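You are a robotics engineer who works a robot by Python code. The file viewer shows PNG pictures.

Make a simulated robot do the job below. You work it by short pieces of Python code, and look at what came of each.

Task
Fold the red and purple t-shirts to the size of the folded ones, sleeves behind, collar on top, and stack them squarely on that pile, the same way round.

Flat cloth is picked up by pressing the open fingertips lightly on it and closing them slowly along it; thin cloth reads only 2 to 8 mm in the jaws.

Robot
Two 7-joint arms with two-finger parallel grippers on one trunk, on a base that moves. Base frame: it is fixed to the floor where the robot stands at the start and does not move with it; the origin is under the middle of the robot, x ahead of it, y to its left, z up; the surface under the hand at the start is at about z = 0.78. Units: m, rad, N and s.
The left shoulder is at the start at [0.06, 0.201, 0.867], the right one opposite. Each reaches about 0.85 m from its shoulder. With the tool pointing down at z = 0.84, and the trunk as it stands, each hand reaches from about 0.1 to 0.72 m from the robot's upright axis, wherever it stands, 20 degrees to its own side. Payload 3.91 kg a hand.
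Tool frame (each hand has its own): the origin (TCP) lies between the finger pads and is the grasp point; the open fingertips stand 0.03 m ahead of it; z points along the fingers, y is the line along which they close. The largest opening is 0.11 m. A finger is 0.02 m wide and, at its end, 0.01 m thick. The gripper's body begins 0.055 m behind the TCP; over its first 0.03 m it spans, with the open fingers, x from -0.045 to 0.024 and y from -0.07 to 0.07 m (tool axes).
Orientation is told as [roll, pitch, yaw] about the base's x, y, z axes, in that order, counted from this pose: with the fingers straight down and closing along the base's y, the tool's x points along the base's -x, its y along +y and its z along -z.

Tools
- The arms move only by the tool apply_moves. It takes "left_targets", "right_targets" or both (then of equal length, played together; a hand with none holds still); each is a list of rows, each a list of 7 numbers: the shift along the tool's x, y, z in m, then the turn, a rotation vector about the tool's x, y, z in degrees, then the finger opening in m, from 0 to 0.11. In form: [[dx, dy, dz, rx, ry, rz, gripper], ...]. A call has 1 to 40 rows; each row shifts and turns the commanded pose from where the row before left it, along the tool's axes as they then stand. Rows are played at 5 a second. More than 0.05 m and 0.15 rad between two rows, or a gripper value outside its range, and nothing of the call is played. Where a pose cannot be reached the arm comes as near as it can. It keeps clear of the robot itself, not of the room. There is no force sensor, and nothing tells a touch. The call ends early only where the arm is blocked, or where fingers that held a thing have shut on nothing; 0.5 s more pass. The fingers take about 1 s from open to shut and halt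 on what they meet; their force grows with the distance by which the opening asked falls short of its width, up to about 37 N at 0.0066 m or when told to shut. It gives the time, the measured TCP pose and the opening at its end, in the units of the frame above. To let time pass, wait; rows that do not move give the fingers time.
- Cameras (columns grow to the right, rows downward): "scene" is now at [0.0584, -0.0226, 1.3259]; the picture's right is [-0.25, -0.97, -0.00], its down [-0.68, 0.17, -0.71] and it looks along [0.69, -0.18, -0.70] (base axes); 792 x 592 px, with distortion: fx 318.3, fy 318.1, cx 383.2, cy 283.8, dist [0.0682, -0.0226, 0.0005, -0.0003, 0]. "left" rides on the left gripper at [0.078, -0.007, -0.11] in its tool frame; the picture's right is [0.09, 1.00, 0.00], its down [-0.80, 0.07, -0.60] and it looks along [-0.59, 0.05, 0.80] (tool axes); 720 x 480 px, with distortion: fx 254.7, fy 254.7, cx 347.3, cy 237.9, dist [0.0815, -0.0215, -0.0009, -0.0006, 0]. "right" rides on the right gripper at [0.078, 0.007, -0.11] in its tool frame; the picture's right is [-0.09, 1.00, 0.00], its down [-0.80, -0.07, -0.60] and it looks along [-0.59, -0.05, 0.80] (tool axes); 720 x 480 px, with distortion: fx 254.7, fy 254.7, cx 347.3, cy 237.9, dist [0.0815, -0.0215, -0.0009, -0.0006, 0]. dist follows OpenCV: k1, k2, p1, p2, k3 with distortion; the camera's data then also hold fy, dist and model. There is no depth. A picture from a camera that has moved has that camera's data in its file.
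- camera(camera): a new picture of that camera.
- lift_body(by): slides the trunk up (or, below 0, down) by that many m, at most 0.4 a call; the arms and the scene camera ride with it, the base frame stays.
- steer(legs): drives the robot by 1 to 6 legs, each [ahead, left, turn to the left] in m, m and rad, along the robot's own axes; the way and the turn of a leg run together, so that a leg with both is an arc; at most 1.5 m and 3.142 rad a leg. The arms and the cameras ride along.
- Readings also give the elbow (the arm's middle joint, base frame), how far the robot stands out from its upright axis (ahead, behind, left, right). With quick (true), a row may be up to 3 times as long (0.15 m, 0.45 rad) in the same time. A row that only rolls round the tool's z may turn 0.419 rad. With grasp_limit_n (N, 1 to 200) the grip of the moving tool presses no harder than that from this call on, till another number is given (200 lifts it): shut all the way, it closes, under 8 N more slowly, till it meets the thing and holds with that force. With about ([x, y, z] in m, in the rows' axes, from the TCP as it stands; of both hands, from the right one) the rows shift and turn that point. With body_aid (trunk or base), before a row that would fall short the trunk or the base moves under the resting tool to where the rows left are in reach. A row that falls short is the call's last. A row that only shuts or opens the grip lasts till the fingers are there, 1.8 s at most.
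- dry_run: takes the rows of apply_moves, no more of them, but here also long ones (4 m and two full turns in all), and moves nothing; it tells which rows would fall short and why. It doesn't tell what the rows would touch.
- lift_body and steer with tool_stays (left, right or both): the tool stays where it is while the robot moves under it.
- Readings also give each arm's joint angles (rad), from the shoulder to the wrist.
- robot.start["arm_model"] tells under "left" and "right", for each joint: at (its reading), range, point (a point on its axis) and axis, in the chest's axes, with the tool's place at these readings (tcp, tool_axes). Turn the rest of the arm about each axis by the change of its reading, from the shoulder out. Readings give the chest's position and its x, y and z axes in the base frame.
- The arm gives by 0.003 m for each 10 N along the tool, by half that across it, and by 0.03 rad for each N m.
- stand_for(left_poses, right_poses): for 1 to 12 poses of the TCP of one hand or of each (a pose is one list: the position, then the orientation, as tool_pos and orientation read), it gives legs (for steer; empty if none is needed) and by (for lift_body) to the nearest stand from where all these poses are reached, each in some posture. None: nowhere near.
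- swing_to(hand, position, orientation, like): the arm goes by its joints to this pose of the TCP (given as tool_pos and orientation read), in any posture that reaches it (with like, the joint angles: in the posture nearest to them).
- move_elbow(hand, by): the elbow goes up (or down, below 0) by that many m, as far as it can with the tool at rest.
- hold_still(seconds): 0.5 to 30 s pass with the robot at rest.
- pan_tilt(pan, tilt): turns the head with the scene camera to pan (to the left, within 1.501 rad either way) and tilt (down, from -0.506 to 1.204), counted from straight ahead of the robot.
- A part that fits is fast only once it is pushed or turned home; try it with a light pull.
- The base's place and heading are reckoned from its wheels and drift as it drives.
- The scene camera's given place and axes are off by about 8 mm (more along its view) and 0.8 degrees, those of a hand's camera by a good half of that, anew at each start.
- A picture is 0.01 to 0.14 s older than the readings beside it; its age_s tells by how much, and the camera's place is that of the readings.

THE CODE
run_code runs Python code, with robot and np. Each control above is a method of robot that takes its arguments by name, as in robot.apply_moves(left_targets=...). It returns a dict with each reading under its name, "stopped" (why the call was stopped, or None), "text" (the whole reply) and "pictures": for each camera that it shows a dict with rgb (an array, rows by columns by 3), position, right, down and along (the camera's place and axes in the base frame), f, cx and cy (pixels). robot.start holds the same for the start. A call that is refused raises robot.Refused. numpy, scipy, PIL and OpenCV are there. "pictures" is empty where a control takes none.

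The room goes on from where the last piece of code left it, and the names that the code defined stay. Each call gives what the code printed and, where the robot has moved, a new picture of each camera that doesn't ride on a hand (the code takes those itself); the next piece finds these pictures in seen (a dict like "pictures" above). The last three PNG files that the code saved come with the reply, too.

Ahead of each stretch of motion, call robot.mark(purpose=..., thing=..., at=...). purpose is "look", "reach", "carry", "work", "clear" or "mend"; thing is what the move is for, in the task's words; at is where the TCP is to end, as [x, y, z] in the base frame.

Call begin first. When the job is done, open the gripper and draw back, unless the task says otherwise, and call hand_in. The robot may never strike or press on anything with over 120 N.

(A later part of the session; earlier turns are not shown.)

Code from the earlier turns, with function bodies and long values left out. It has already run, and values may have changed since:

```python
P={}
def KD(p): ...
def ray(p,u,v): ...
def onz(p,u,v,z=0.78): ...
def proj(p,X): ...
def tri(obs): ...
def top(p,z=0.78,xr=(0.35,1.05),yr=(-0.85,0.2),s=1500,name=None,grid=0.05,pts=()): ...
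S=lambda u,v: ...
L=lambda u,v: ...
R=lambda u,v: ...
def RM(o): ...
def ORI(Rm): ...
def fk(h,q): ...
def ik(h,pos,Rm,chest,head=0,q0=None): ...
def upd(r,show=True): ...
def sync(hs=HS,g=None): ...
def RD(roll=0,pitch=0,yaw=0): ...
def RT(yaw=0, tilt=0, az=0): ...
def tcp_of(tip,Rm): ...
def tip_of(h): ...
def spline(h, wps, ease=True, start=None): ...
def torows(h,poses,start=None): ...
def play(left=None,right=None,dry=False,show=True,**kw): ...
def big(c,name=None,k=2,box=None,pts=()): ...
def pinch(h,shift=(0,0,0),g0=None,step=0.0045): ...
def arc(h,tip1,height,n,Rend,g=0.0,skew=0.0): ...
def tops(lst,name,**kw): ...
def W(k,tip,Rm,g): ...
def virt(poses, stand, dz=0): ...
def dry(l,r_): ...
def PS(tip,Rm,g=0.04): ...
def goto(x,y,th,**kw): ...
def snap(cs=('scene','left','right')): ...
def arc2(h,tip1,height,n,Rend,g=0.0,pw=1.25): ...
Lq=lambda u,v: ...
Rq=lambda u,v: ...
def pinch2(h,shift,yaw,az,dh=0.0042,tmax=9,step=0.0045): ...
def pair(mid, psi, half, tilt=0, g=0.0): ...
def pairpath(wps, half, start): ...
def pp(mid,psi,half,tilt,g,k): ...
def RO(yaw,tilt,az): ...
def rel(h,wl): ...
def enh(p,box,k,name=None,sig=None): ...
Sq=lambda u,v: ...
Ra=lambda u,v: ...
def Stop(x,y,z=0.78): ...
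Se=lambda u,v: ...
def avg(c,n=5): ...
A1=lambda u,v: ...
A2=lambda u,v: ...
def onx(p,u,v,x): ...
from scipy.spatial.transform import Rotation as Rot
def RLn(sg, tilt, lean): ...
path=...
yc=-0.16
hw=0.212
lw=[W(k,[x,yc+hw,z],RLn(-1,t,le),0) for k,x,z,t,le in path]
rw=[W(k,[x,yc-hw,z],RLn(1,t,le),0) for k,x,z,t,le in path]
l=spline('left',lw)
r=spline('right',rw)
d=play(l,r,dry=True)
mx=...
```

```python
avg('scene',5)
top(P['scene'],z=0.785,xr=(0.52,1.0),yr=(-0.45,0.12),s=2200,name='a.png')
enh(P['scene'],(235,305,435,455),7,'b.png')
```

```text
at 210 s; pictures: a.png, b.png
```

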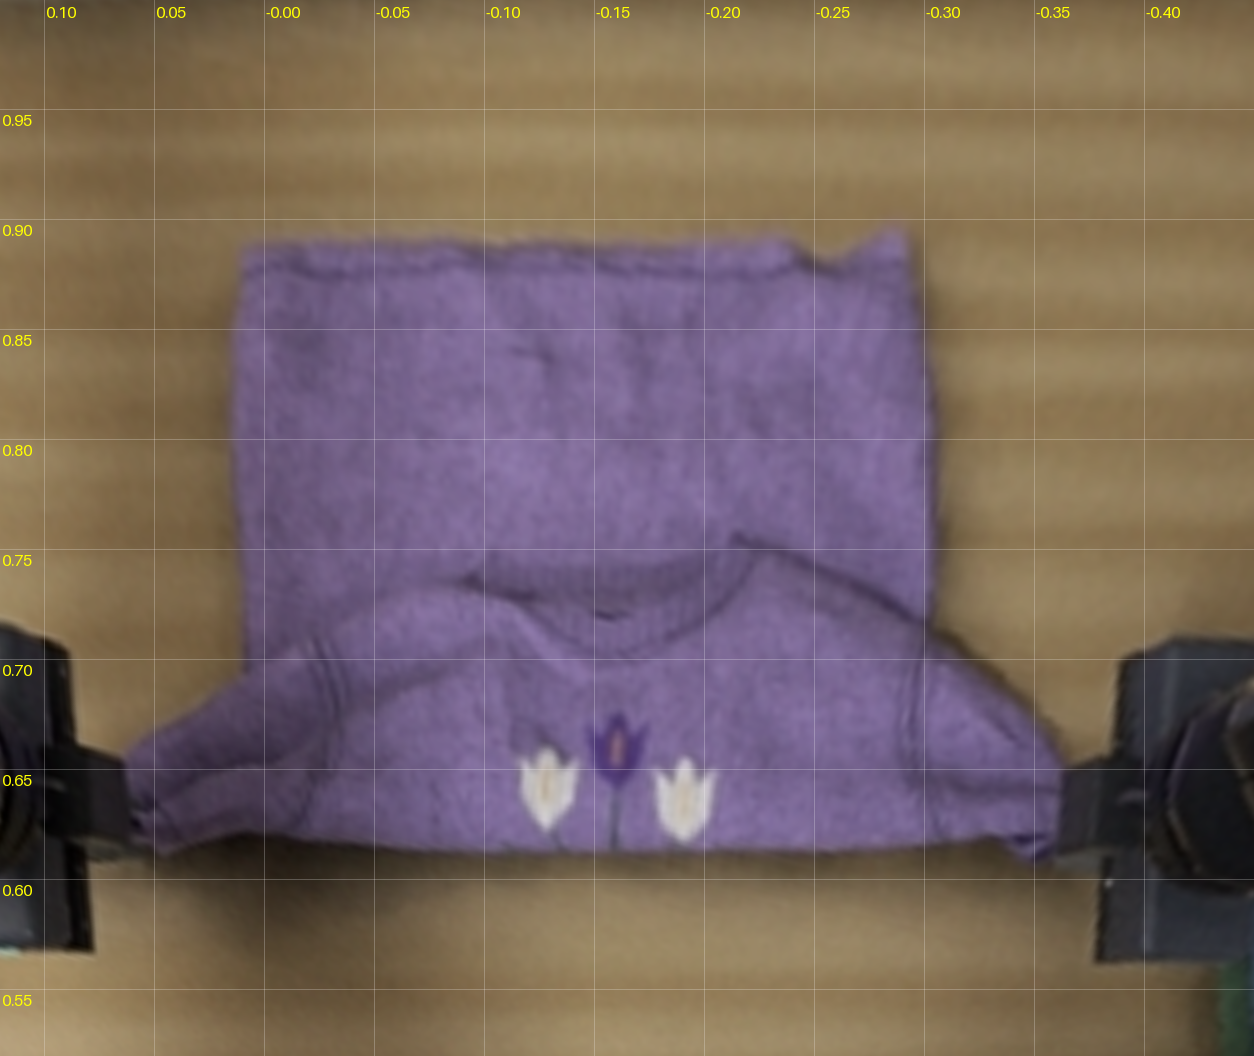

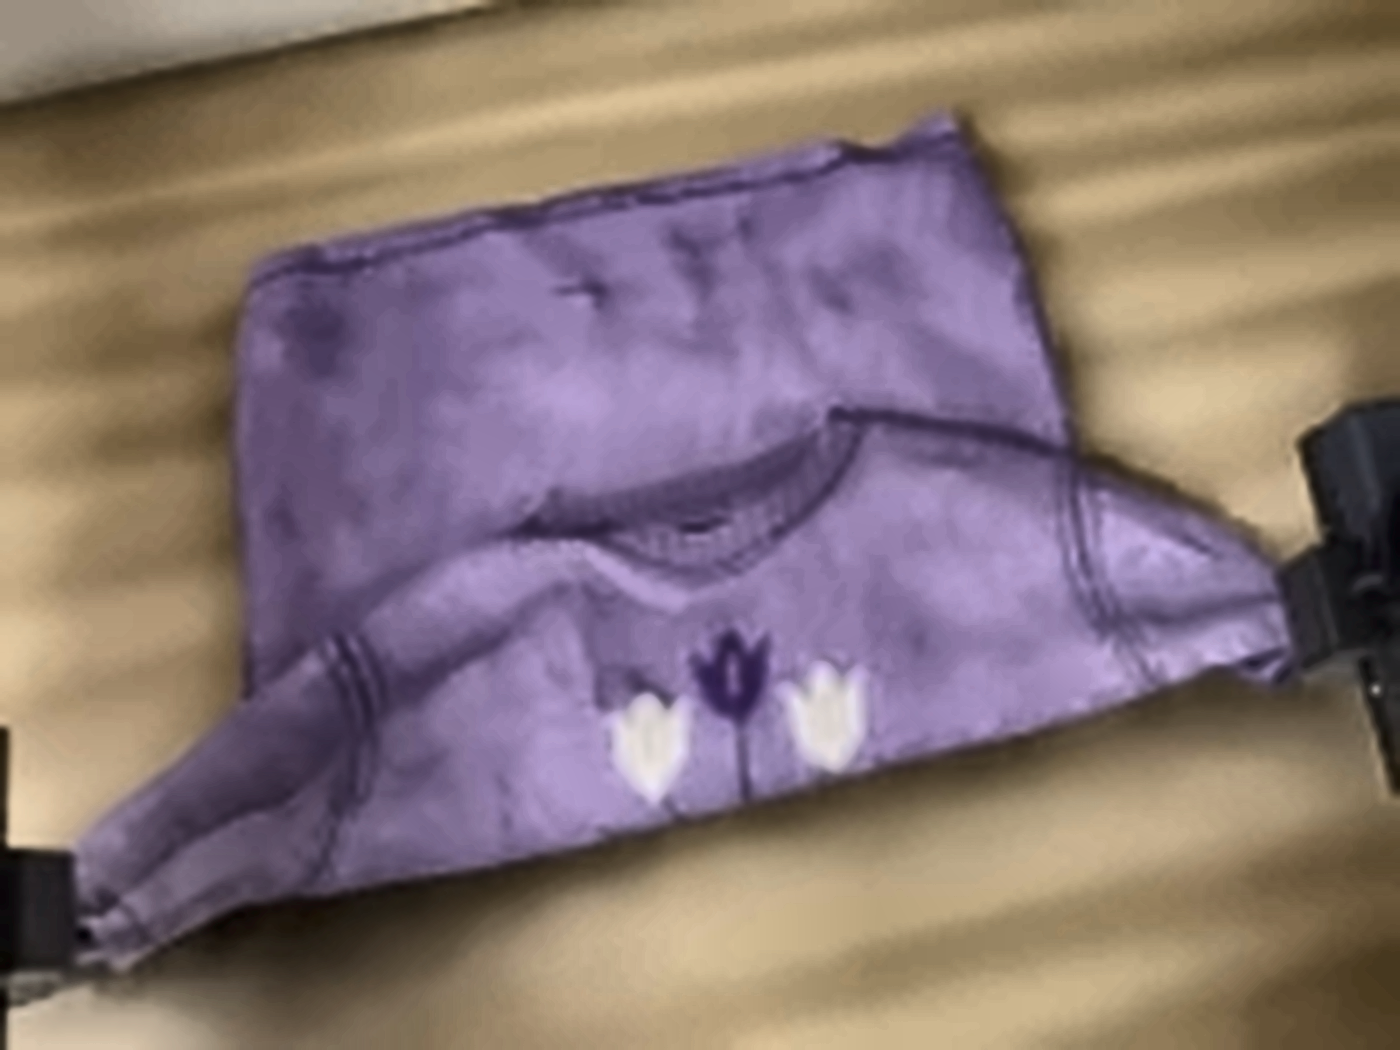

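```python
tl,tr=tip_of('left'),tip_of('right')
lw=[W(3,tl,RLn(-1,9,18),0.034),W(7,tl+[-0.002,0.008,0.04],RLn(-1,7,15),0.04),W(11,[0.655,0.025,0.872],RLn(-1,3,9),0.044),W(15,[0.705,-0.03,0.862],RLn(-1,0,4),0.044)]
rw=[W(3,tr,RLn(1,9,18),0.034),W(7,tr+[-0.002,-0.005,0.04],RLn(1,7,15),0.04),W(11,[0.655,-0.343,0.872],RLn(1,3,9),0.044),W(15,[0.71,-0.288,0.862],RLn(1,0,4),0.044)]
l=spline('left',lw); r=spline('right',rw)
print(np.round([ (a[0]+a[1][:,2]*0.03)[2] for a in l],4))
d=play(l,r,dry=True); print(d['text'][:300])
if d['text'].count('every row is in reach')>=1 and 'short' not in d['text']:
    robot.mark(purpose='reach',thing='purple t-shirt, shoulders',at=[0.703,-0.03,0.892])
    play(l,r)
    avg('scene',4);avg('left',2);avg('right',2)
    top(P['scene'],z=0.785,xr=(0.52,1.0),yr=(-0.45,0.12),s=2200,name='a.png'); big('left','b.png',2); big('right','c.png',2)
```

```text
[0.7989 0.7989 0.7989 0.8034 0.8143 0.8275 0.8389 0.8492 0.86   0.8686
 0.872  0.8717 0.8706 0.8676 0.862 ]
left rows 15 max step 0.0217 turn 0.031
right rows 15 max step 0.023 turn 0.031
every row is in reach
every row is in reach
t 214.2 stopped: None
  left [0.7028, -0.0293, 0.8917] [  4.2   0.2 -90.2] gap 0.0426 q [-0.66  0.99 -0.71  1.73  0.39  0.59 -1.7 ] elb [0.493, -0.053, 1.342]
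  right [0.7087, -0.2873, 0.8917] [-3.8  0.1 89.9] gap 0.0426 q [-0.75  1.09 -0.91  1.72  0.68  0.69 -1.92] elb [0.491, -0.218, 1.325]
  base [0.2091, -0.1571, 0.006] chest [0.2141, -0.1567, 1.1071]
  err mm {'left': array([-0.1,  0.7, -0.2]), 'right': array([ 0.8,  0.7, -0.2])}
at 214 s; pictures: scene, a.png, b.png, c.png
```

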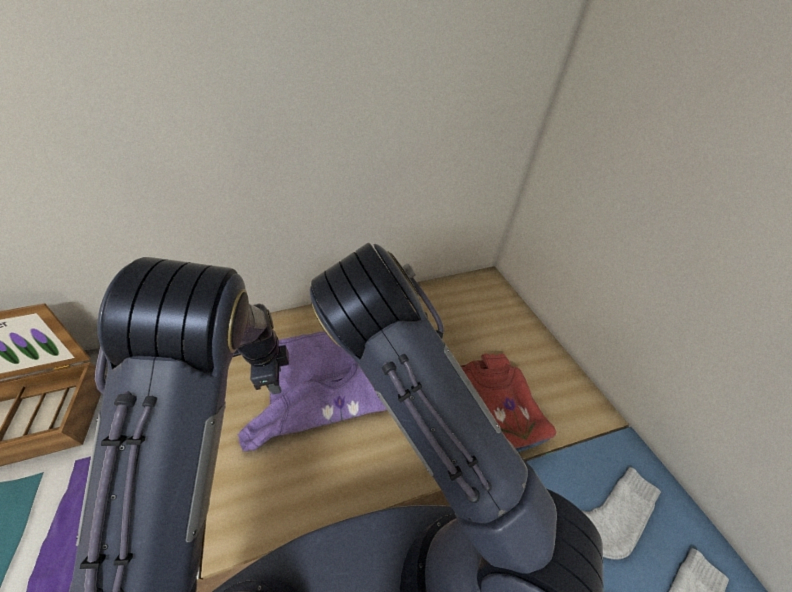

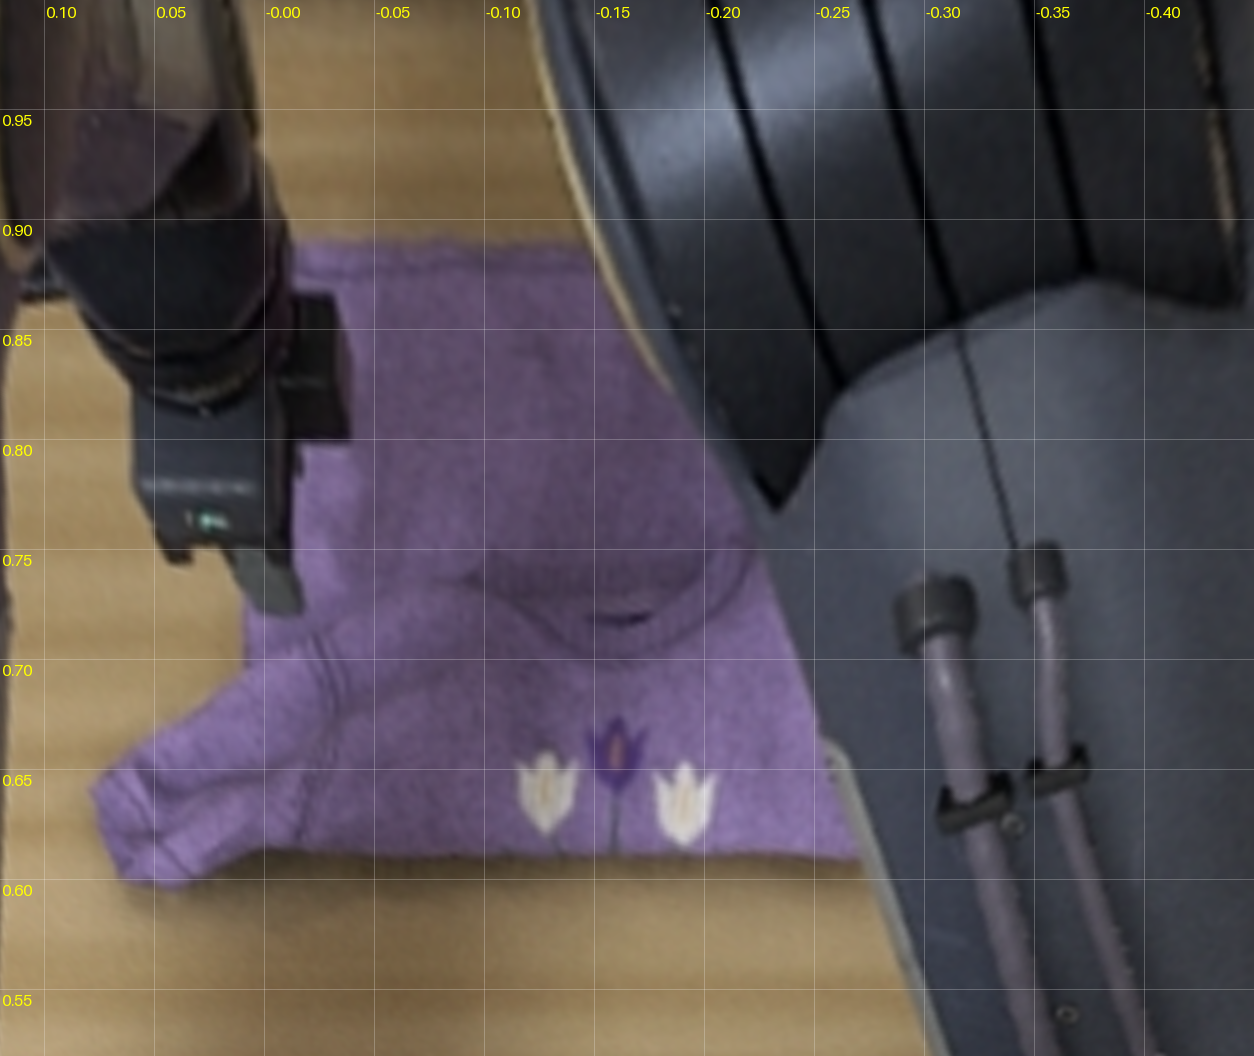

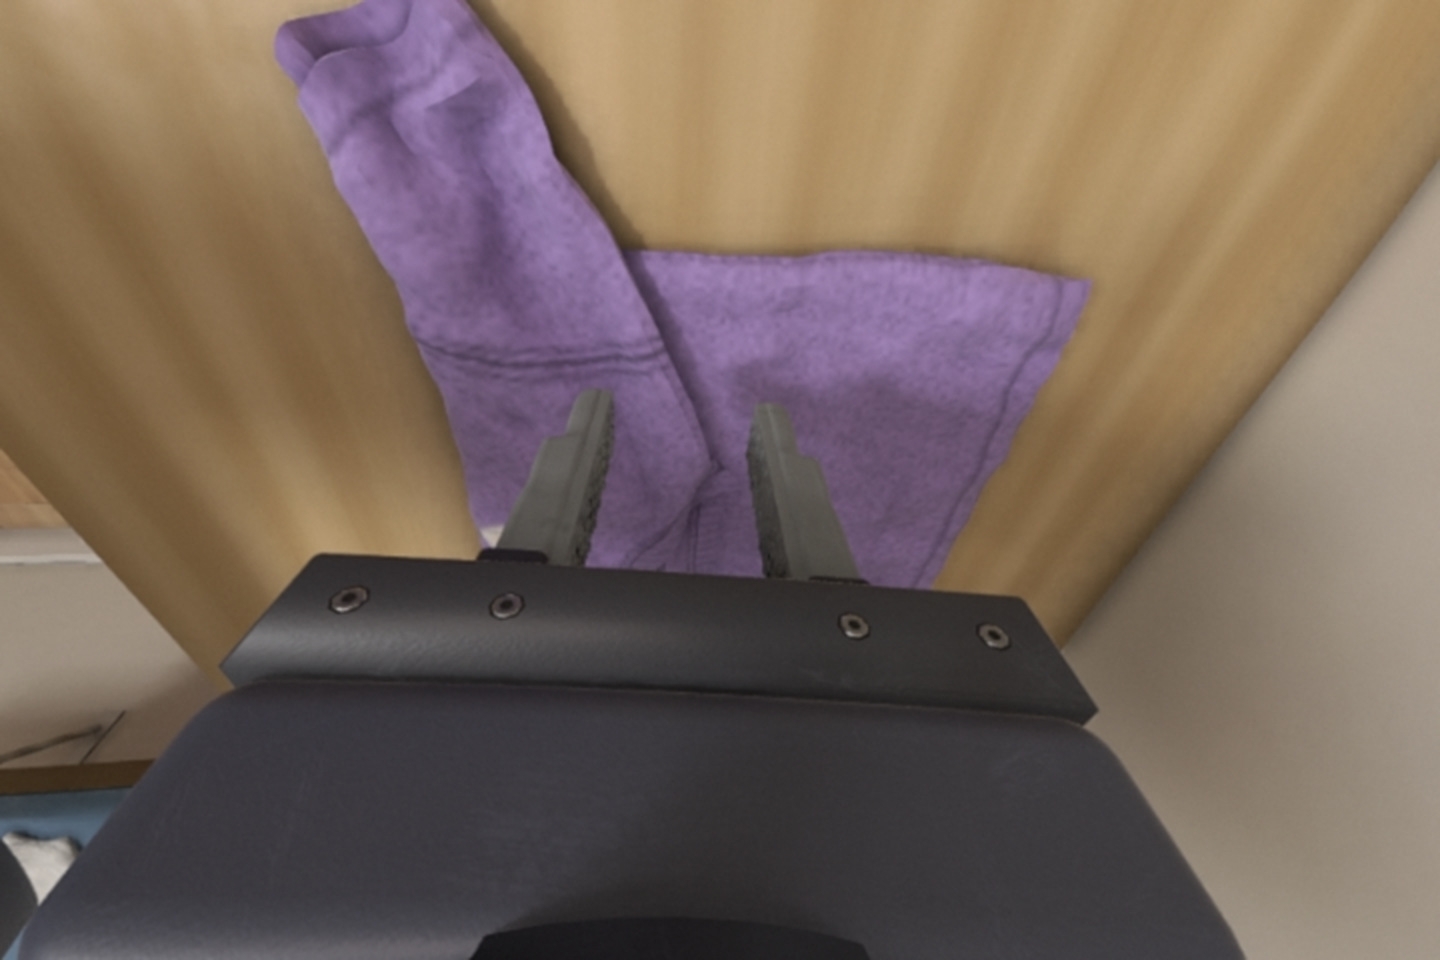

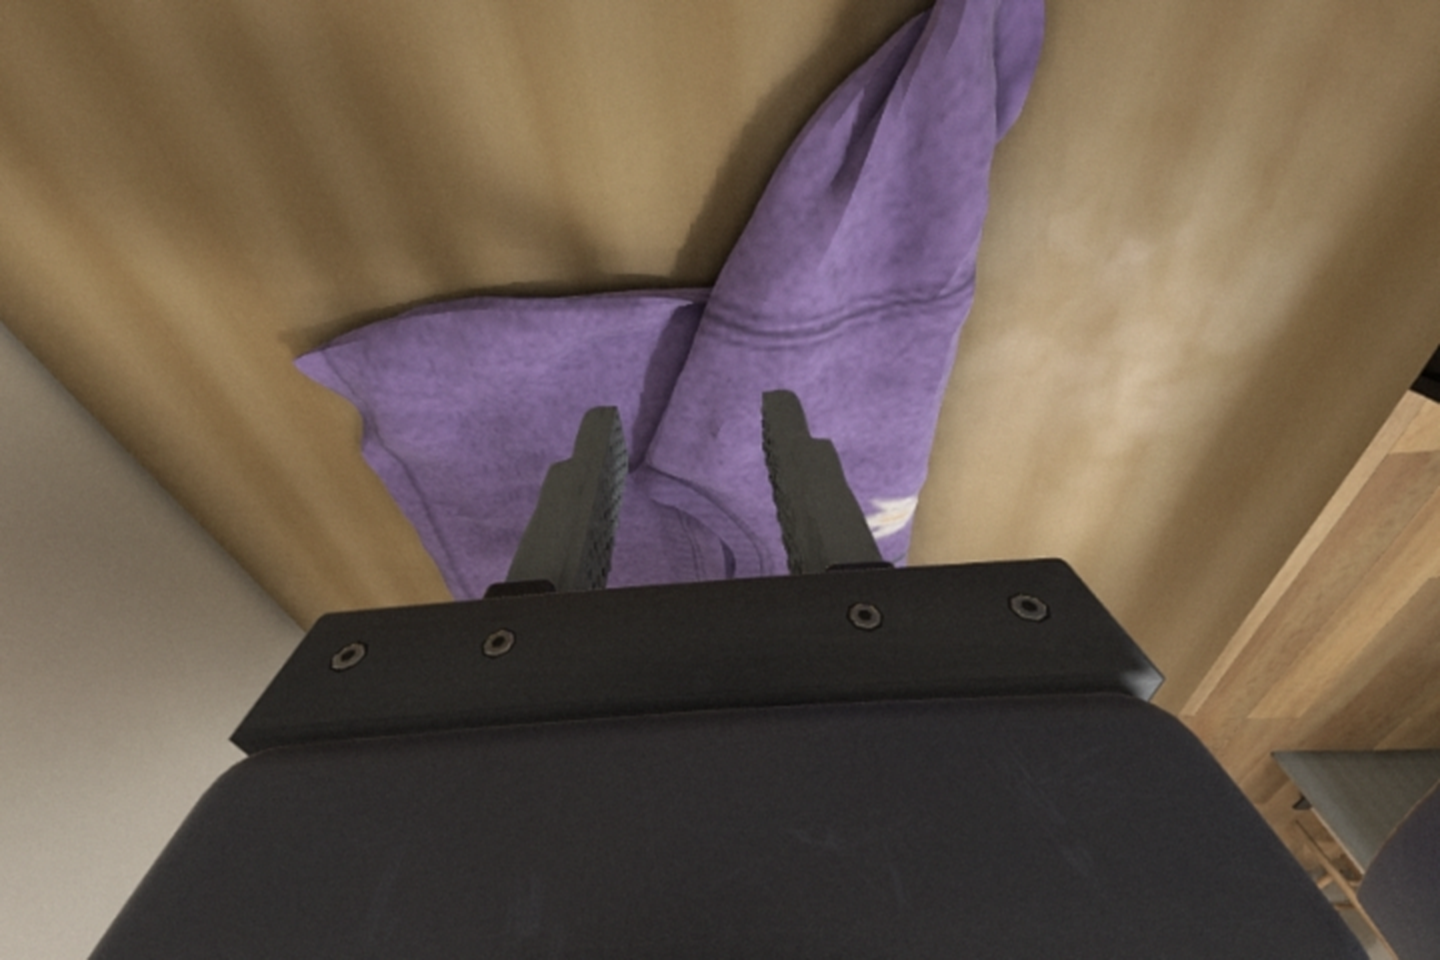

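```python
PSc=P['scene'];PL=P['left'];PR=P['right']
def sc(u,v): return (PSc,235+u/7-0.5,305+v/7-0.5)
def hl(u,v): return (PL,u/2-0.25,v/2-0.25)
def hr(u,v): return (PR,u/2-0.25,v/2-0.25)
for n,o in dict(seamL=[sc(335,637),hl(668,355)],neckL=[sc(520,528),hl(720,467)],seamR=[sc(1078,460),hr(703,312)],neckR=[sc(835,412),hr(630,470)],hemL=[sc(252,268),hl(1090,283)],hemR=[sc(950,112),hr(296,360)],seamRn=[sc(1145,680),hr(974,280)],seamLn=[sc(310,885),hl(415,338)]).items():
    print(n,tri(o))
top(PL,z=0.795,xr=(0.58,0.92),yr=(-0.16,0.11),s=3500,name='a.png',grid=0.02)
top(PR,z=0.795,xr=(0.58,0.92),yr=(-0.42,-0.15),s=3500,name='b.png',grid=0.02)
```

```text
seamL (array([ 0.7005, -0.0286,  0.8077]), [0.0036, 0.0036])
neckL (array([ 0.7317, -0.0918,  0.7959]), [0.0014, 0.0014])
seamR (array([ 0.709 , -0.3007,  0.7933]), [0.0012, 0.0012])
neckR (array([ 0.7568, -0.215 ,  0.7825]), [0.0011, 0.0011])
hemL (array([0.8648, 0.0032, 0.8053]), [0.0022, 0.0022])
hemR (array([ 0.8857, -0.2894,  0.7965]), [0.0009, 0.0009])
seamRn (array([ 0.6133, -0.3036,  0.8012]), [0.0025, 0.0025])
seamLn (array([ 0.6116, -0.0233,  0.8168]), [0.0044, 0.0044])
at 214 s; pictures: a.png, b.png
```

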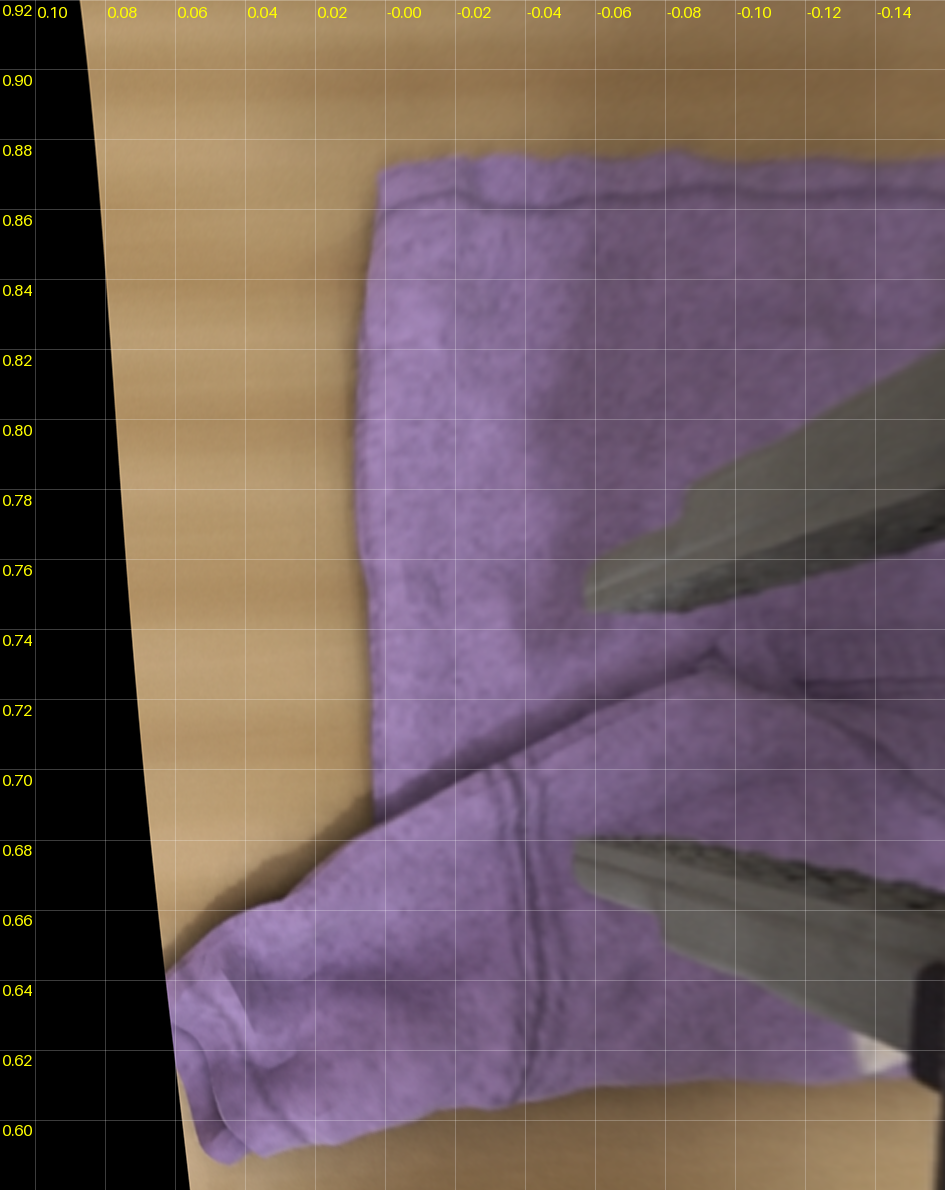

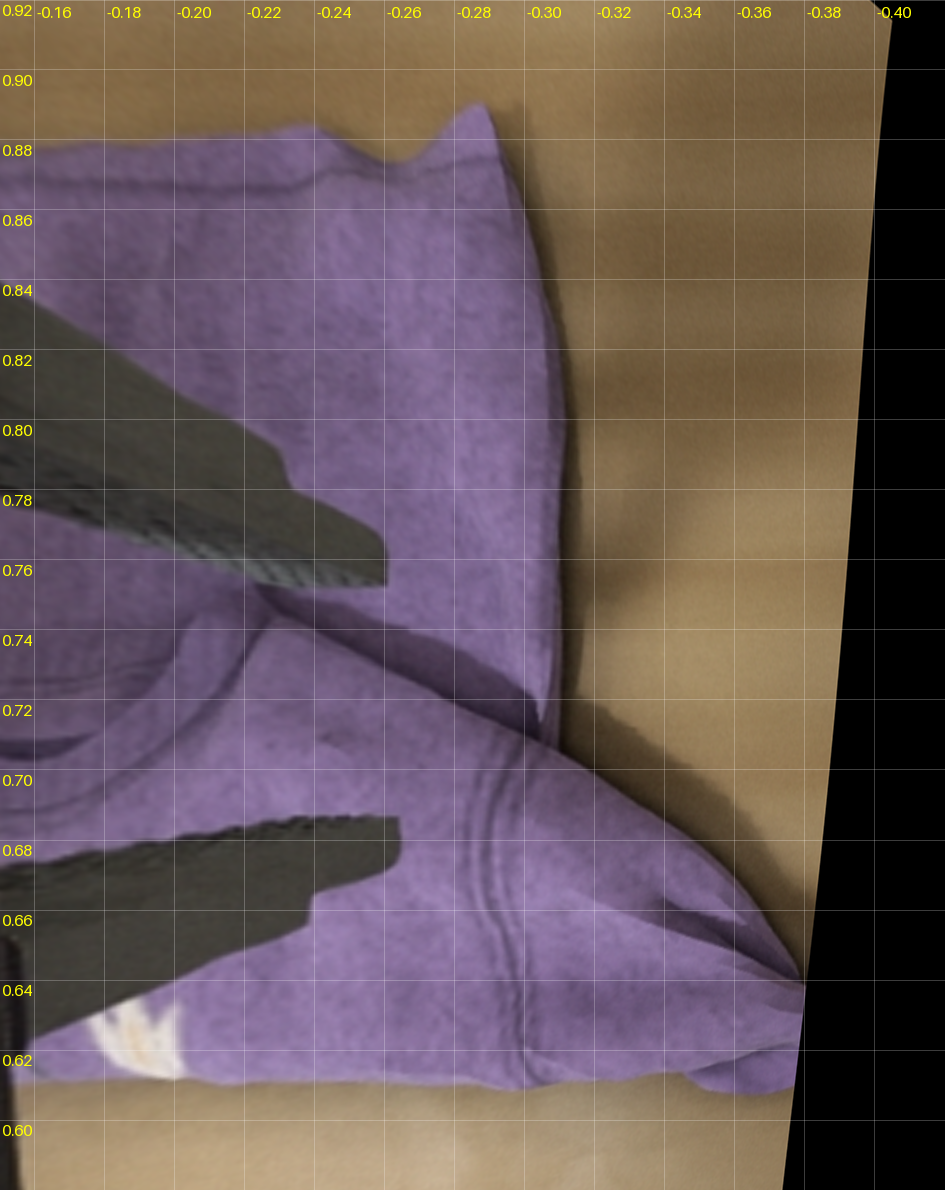

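```python
def RY(yaw,lean): return Rot.from_rotvec([0,-np.radians(lean),0]).as_matrix()@RT(yaw,0,0)
RLa,RRa=RY(-80,4),RY(80,4)
l=spline('left',[W(4,[0.695,-0.038,0.815],RLa,0.044),W(8,[0.693,-0.04,0.786],RLa,0.044)])
r=spline('right',[W(4,[0.705,-0.286,0.815],RRa,0.044),W(8,[0.704,-0.285,0.786],RRa,0.044)])
robot.mark(purpose='reach',thing='purple t-shirt, shoulders',at=[0.691,-0.04,0.816])
play(l,r)
snap(['left','right']); big('left','a.png',2,box=(200,90,500,300)); big('right','b.png',2,box=(200,90,500,300))
```

```text
t 216.3 stopped: None
  left [0.6911, -0.0393, 0.8162] [  4.   -0.6 -80. ] gap 0.0426 q [-0.6   1.16 -0.64  1.73  0.54  0.43 -1.62] elb [0.527, -0.069, 1.295]
  right [0.7028, -0.2847, 0.8174] [-3.8 -0.8 80.1] gap 0.0426 q [-0.65  1.23 -0.8   1.7   0.84  0.55 -1.87] elb [0.525, -0.213, 1.28]
  base [0.2091, -0.1571, 0.006] chest [0.2138, -0.1567, 1.1072]
  err mm {'left': array([0.2, 0.7, 0.3]), 'right': array([0.9, 0.3, 1.5])}
at 217 s; pictures: scene, a.png, b.png
```

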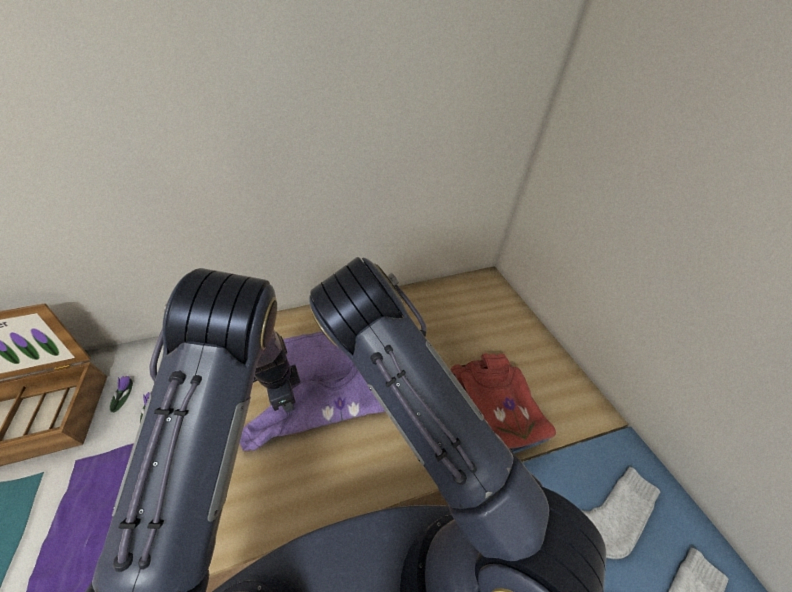

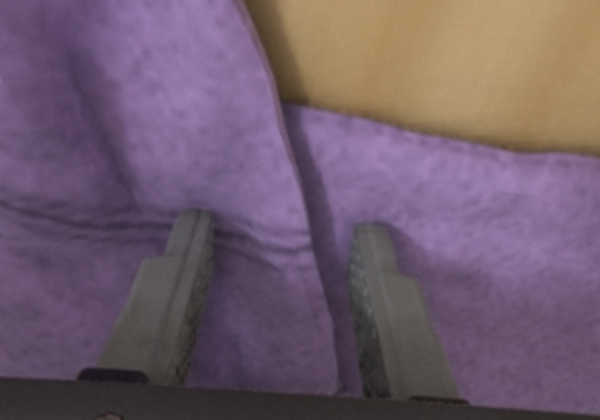

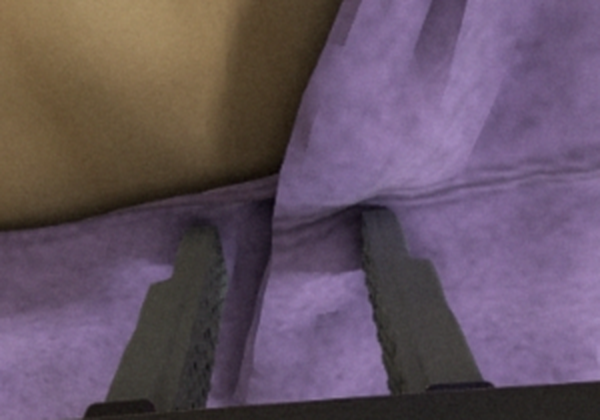

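```python
l=pinch('left',(0.006,0.001,0.001)); r=pinch('right',(0.006,-0.001,0.003))
print(len(l),len(r))
robot.mark(purpose='work',thing='purple t-shirt, turn the collar part back',at=[0.685,-0.04,0.855])
play(l,r)
tl,tr=tip_of('left'),tip_of('right')
l=spline('left',[W(5,tl+[-0.012,0,0.04],RY(-82,4),0)]); r=spline('right',[W(5,tr+[-0.012,0,0.038],RY(82,4),0)])
play(l,r)
snap(['left','right','scene']); big('left','a.png',2); big('right','b.png',2); enh(P['scene'],(235,305,435,455),6,'c.png')
```

```text
10 10
t 221.1 stopped: None
  left [0.6966, -0.0383, 0.8173] [  4.   -0.6 -80. ] gap 0.003 q [-0.59  1.16 -0.64  1.71  0.53  0.45 -1.61] elb [0.528, -0.069, 1.294]
  right [0.7083, -0.2856, 0.8191] [-3.8 -0.8 80. ] gap 0.0046 q [-0.65  1.23 -0.81  1.68  0.83  0.56 -1.86] elb [0.526, -0.213, 1.279]
  base [0.2091, -0.1571, 0.006] chest [0.2142, -0.1568, 1.1071]
  err mm {'left': array([-0.3,  0.7,  0.4]), 'right': array([0.4, 0.4, 0.2])}
t 222.6 stopped: None
  left [0.6846, -0.0368, 0.8571] [  3.9  -0.7 -81.7] gap 0.003 q [-0.66  1.05 -0.68  1.78  0.48  0.49 -1.61] elb [0.503, -0.064, 1.326]
  right [0.6969, -0.2853, 0.8577] [-4.  -0.8 81.8] gap 0.0046 q [-0.73  1.14 -0.87  1.76  0.79  0.6  -1.87] elb [0.502, -0.211, 1.308]
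  base [0.2091, -0.1571, 0.006] chest [0.214, -0.1567, 1.1066]
  err mm {'left': array([-0. ,  1.4, -0.2]), 'right': array([0.7, 0.2, 0.6])}
at 223 s; pictures: scene, a.png, b.png, c.png
```

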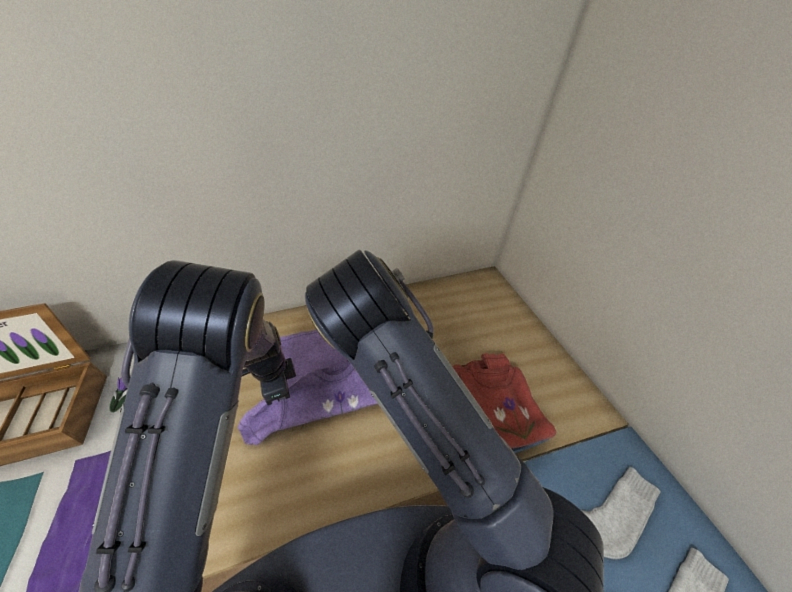

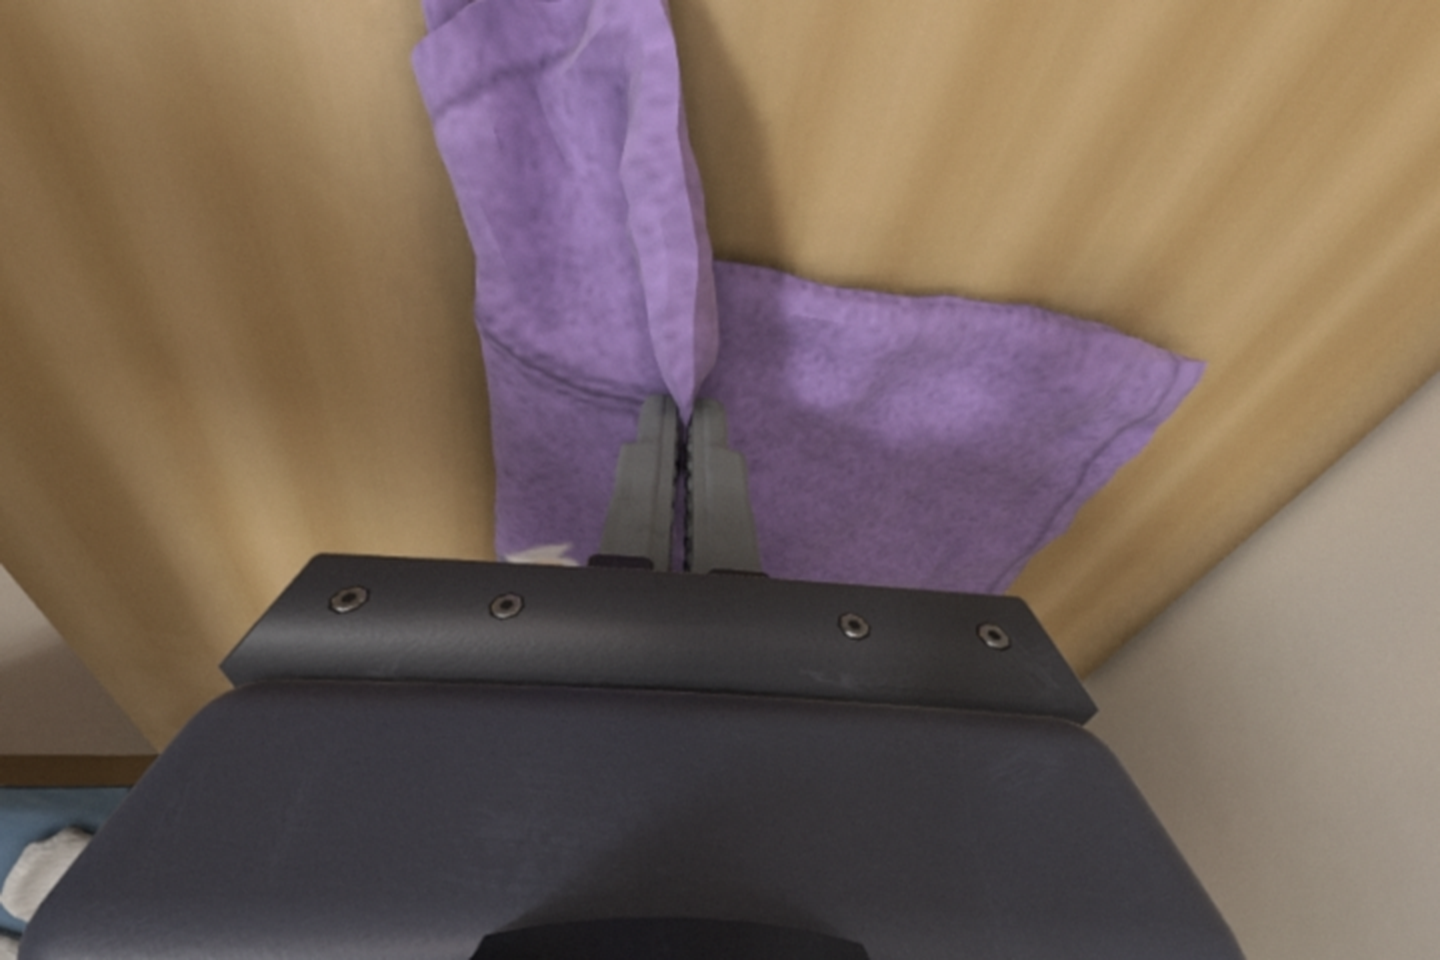

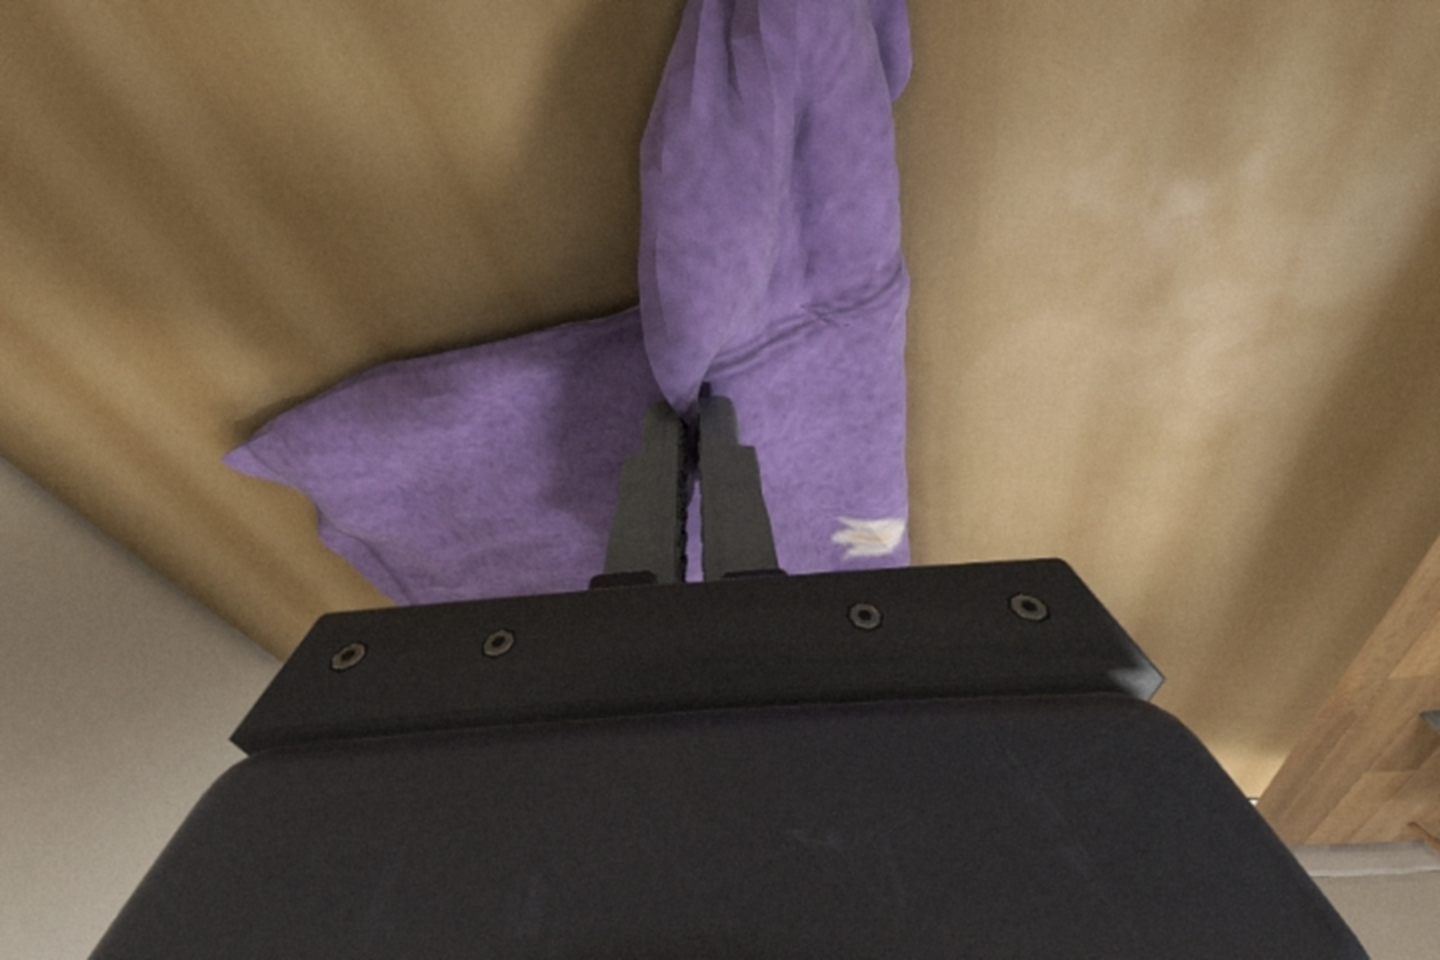

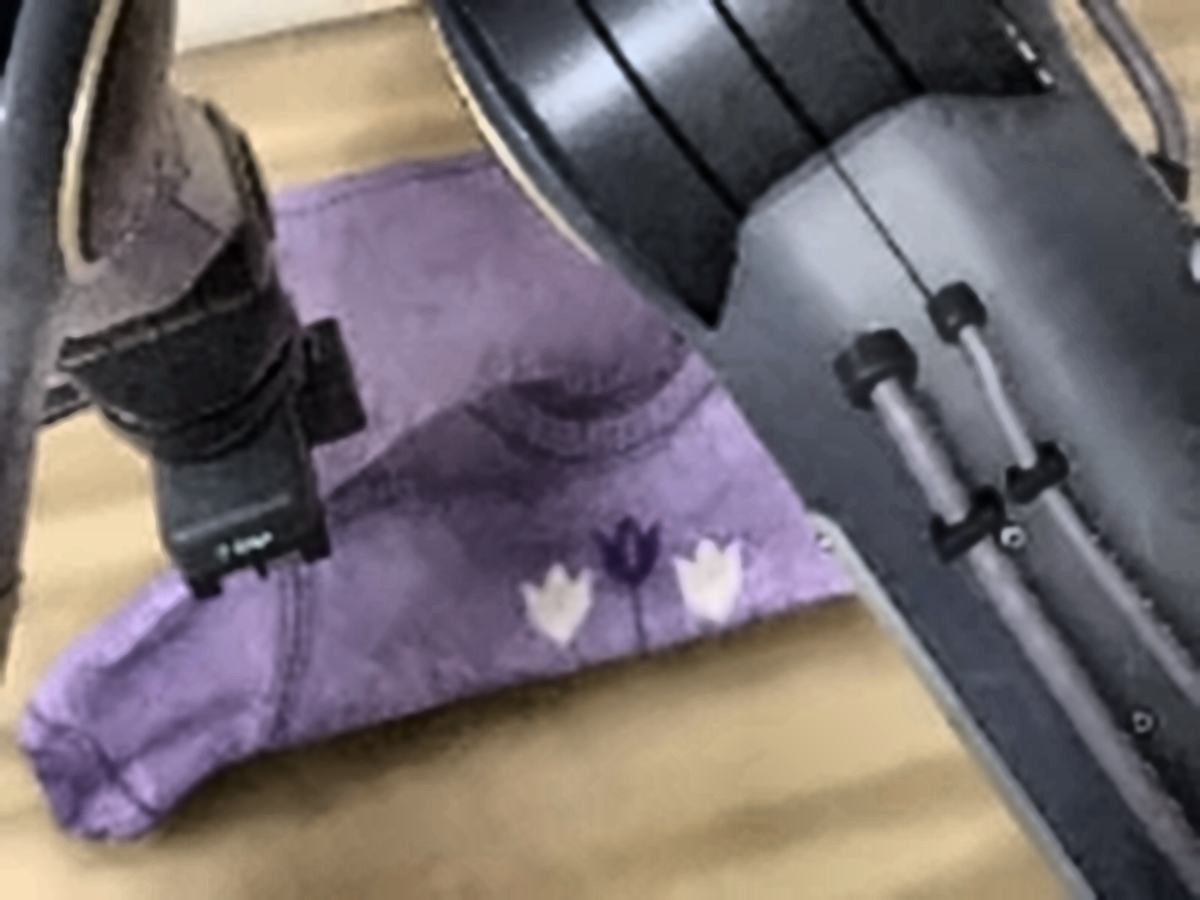

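```python
def unfold(le):
    pts=[(4,0.668,0.880,85,0.25),(8,0.63,0.912,89,0.45),(12,0.58,0.895,93,0.7),(16,0.538,0.845,97,0.9),(21,0.508,0.799,98,1.0)]
    l=spline('left',[W(k,[x,-0.037,z],RY(-yw,4+(le-4)*f),0) for k,x,z,yw,f in pts])
    r=spline('right',[W(k,[x+0.008*(1-2*min(1,k/16)),-0.288,z],RY(yw,4+(le-4)*f),0) for k,x,z,yw,f in pts])
    return l,r
for le in (30,20,10):
    l,r=unfold(le); d=play(l,r,dry=True); print(le,d['text'][:500])
```

```text
left rows 21 max step 0.0184 turn 0.033
right rows 21 max step 0.0191 turn 0.033
left hand would fall short: row 21 (row 21: the arm would meet the robot's body; short by 0.008 m and 0.0 rad; the last pose is in reach with the trunk moved by -0.2 m; with body_aid the robot looks for a place from which the rows are in reach)
right hand would fall short: row 19, 20, 21 (row 19: the arm would meet the robot's body; short by 0.007 m and 0.0 rad; the last pose is in reach with the trunk moved by -0.2 m; with body_aid the robot looks for a place from which the rows are in reach)
30 left hand would fall short: row 21 (row 21: the arm would meet the robot's body; short by 0.008 m and 0.0 rad; the last pose is in reach with the trunk moved by -0.2 m; with body_aid the robot looks for a place from which the rows are in reach)
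right hand would fall short: row 19, 20, 21 (row 19: the arm would meet the robot's body; short by 0.007 m and 0.0 rad; the last pose is in reach with the trunk moved by -0.2 m; with body_aid the robot looks for a place from which the rows are in reach)
left rows 21 max step 0.0182 turn 0.025
right rows 21 max step 0.0188 turn 0.025
every row is in reach
20 every row is in reach
left rows 21 max step 0.018 turn 0.019
right rows 21 max step 0.0186 turn 0.019
every row is in reach
10 every row is in reach
at 223 s; pictures: scene
```

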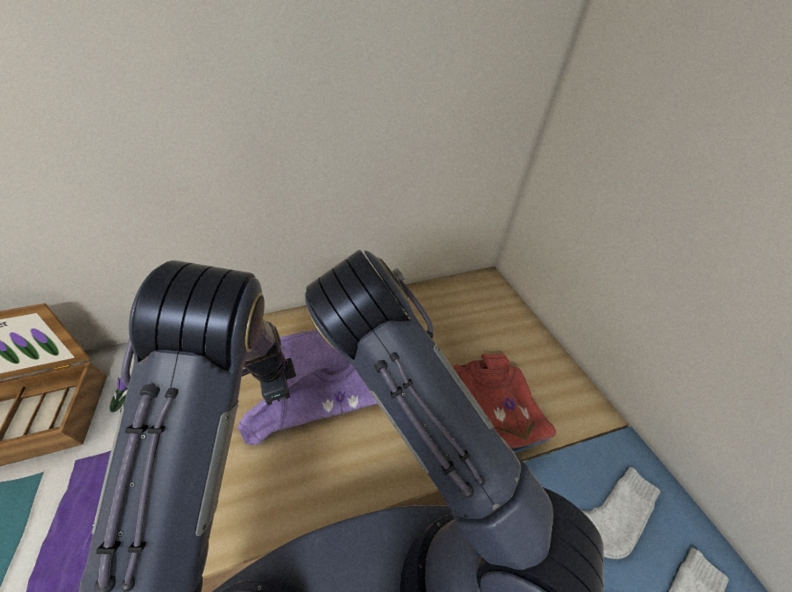

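```python
l,r=unfold(20)
robot.mark(purpose='work',thing='purple t-shirt, turn the collar part back',at=[0.498,-0.037,0.827])
play(l,r)
avg('scene',3);snap(['left','right']); big('left','a.png',2); big('right','b.png',2); top(P['scene'],z=0.785,xr=(0.38,0.95),yr=(-0.45,0.14),s=2000,name='c.png')
```

```text
t 227.3 stopped: None
  left [0.4975, -0.0361, 0.8266] [ 19.7   2.6 -97.5] gap 0.003 q [-0.63  1.07 -0.3   2.53  0.33 -0.63 -1.57] elb [0.51, -0.062, 1.319]
  right [0.49, -0.2877, 0.8274] [-19.7   2.8  97.5] gap 0.0046 q [-0.38  1.03 -0.13  2.58  0.48 -0.76 -1.83] elb [0.542, -0.313, 1.306]
  base [0.2091, -0.1571, 0.006] chest [0.2135, -0.157, 1.1065]
  err mm {'left': array([-0.2,  0.9, -0.6]), 'right': array([0.3, 0.3, 0.2])}
at 227 s; pictures: scene, a.png, b.png, c.png
```

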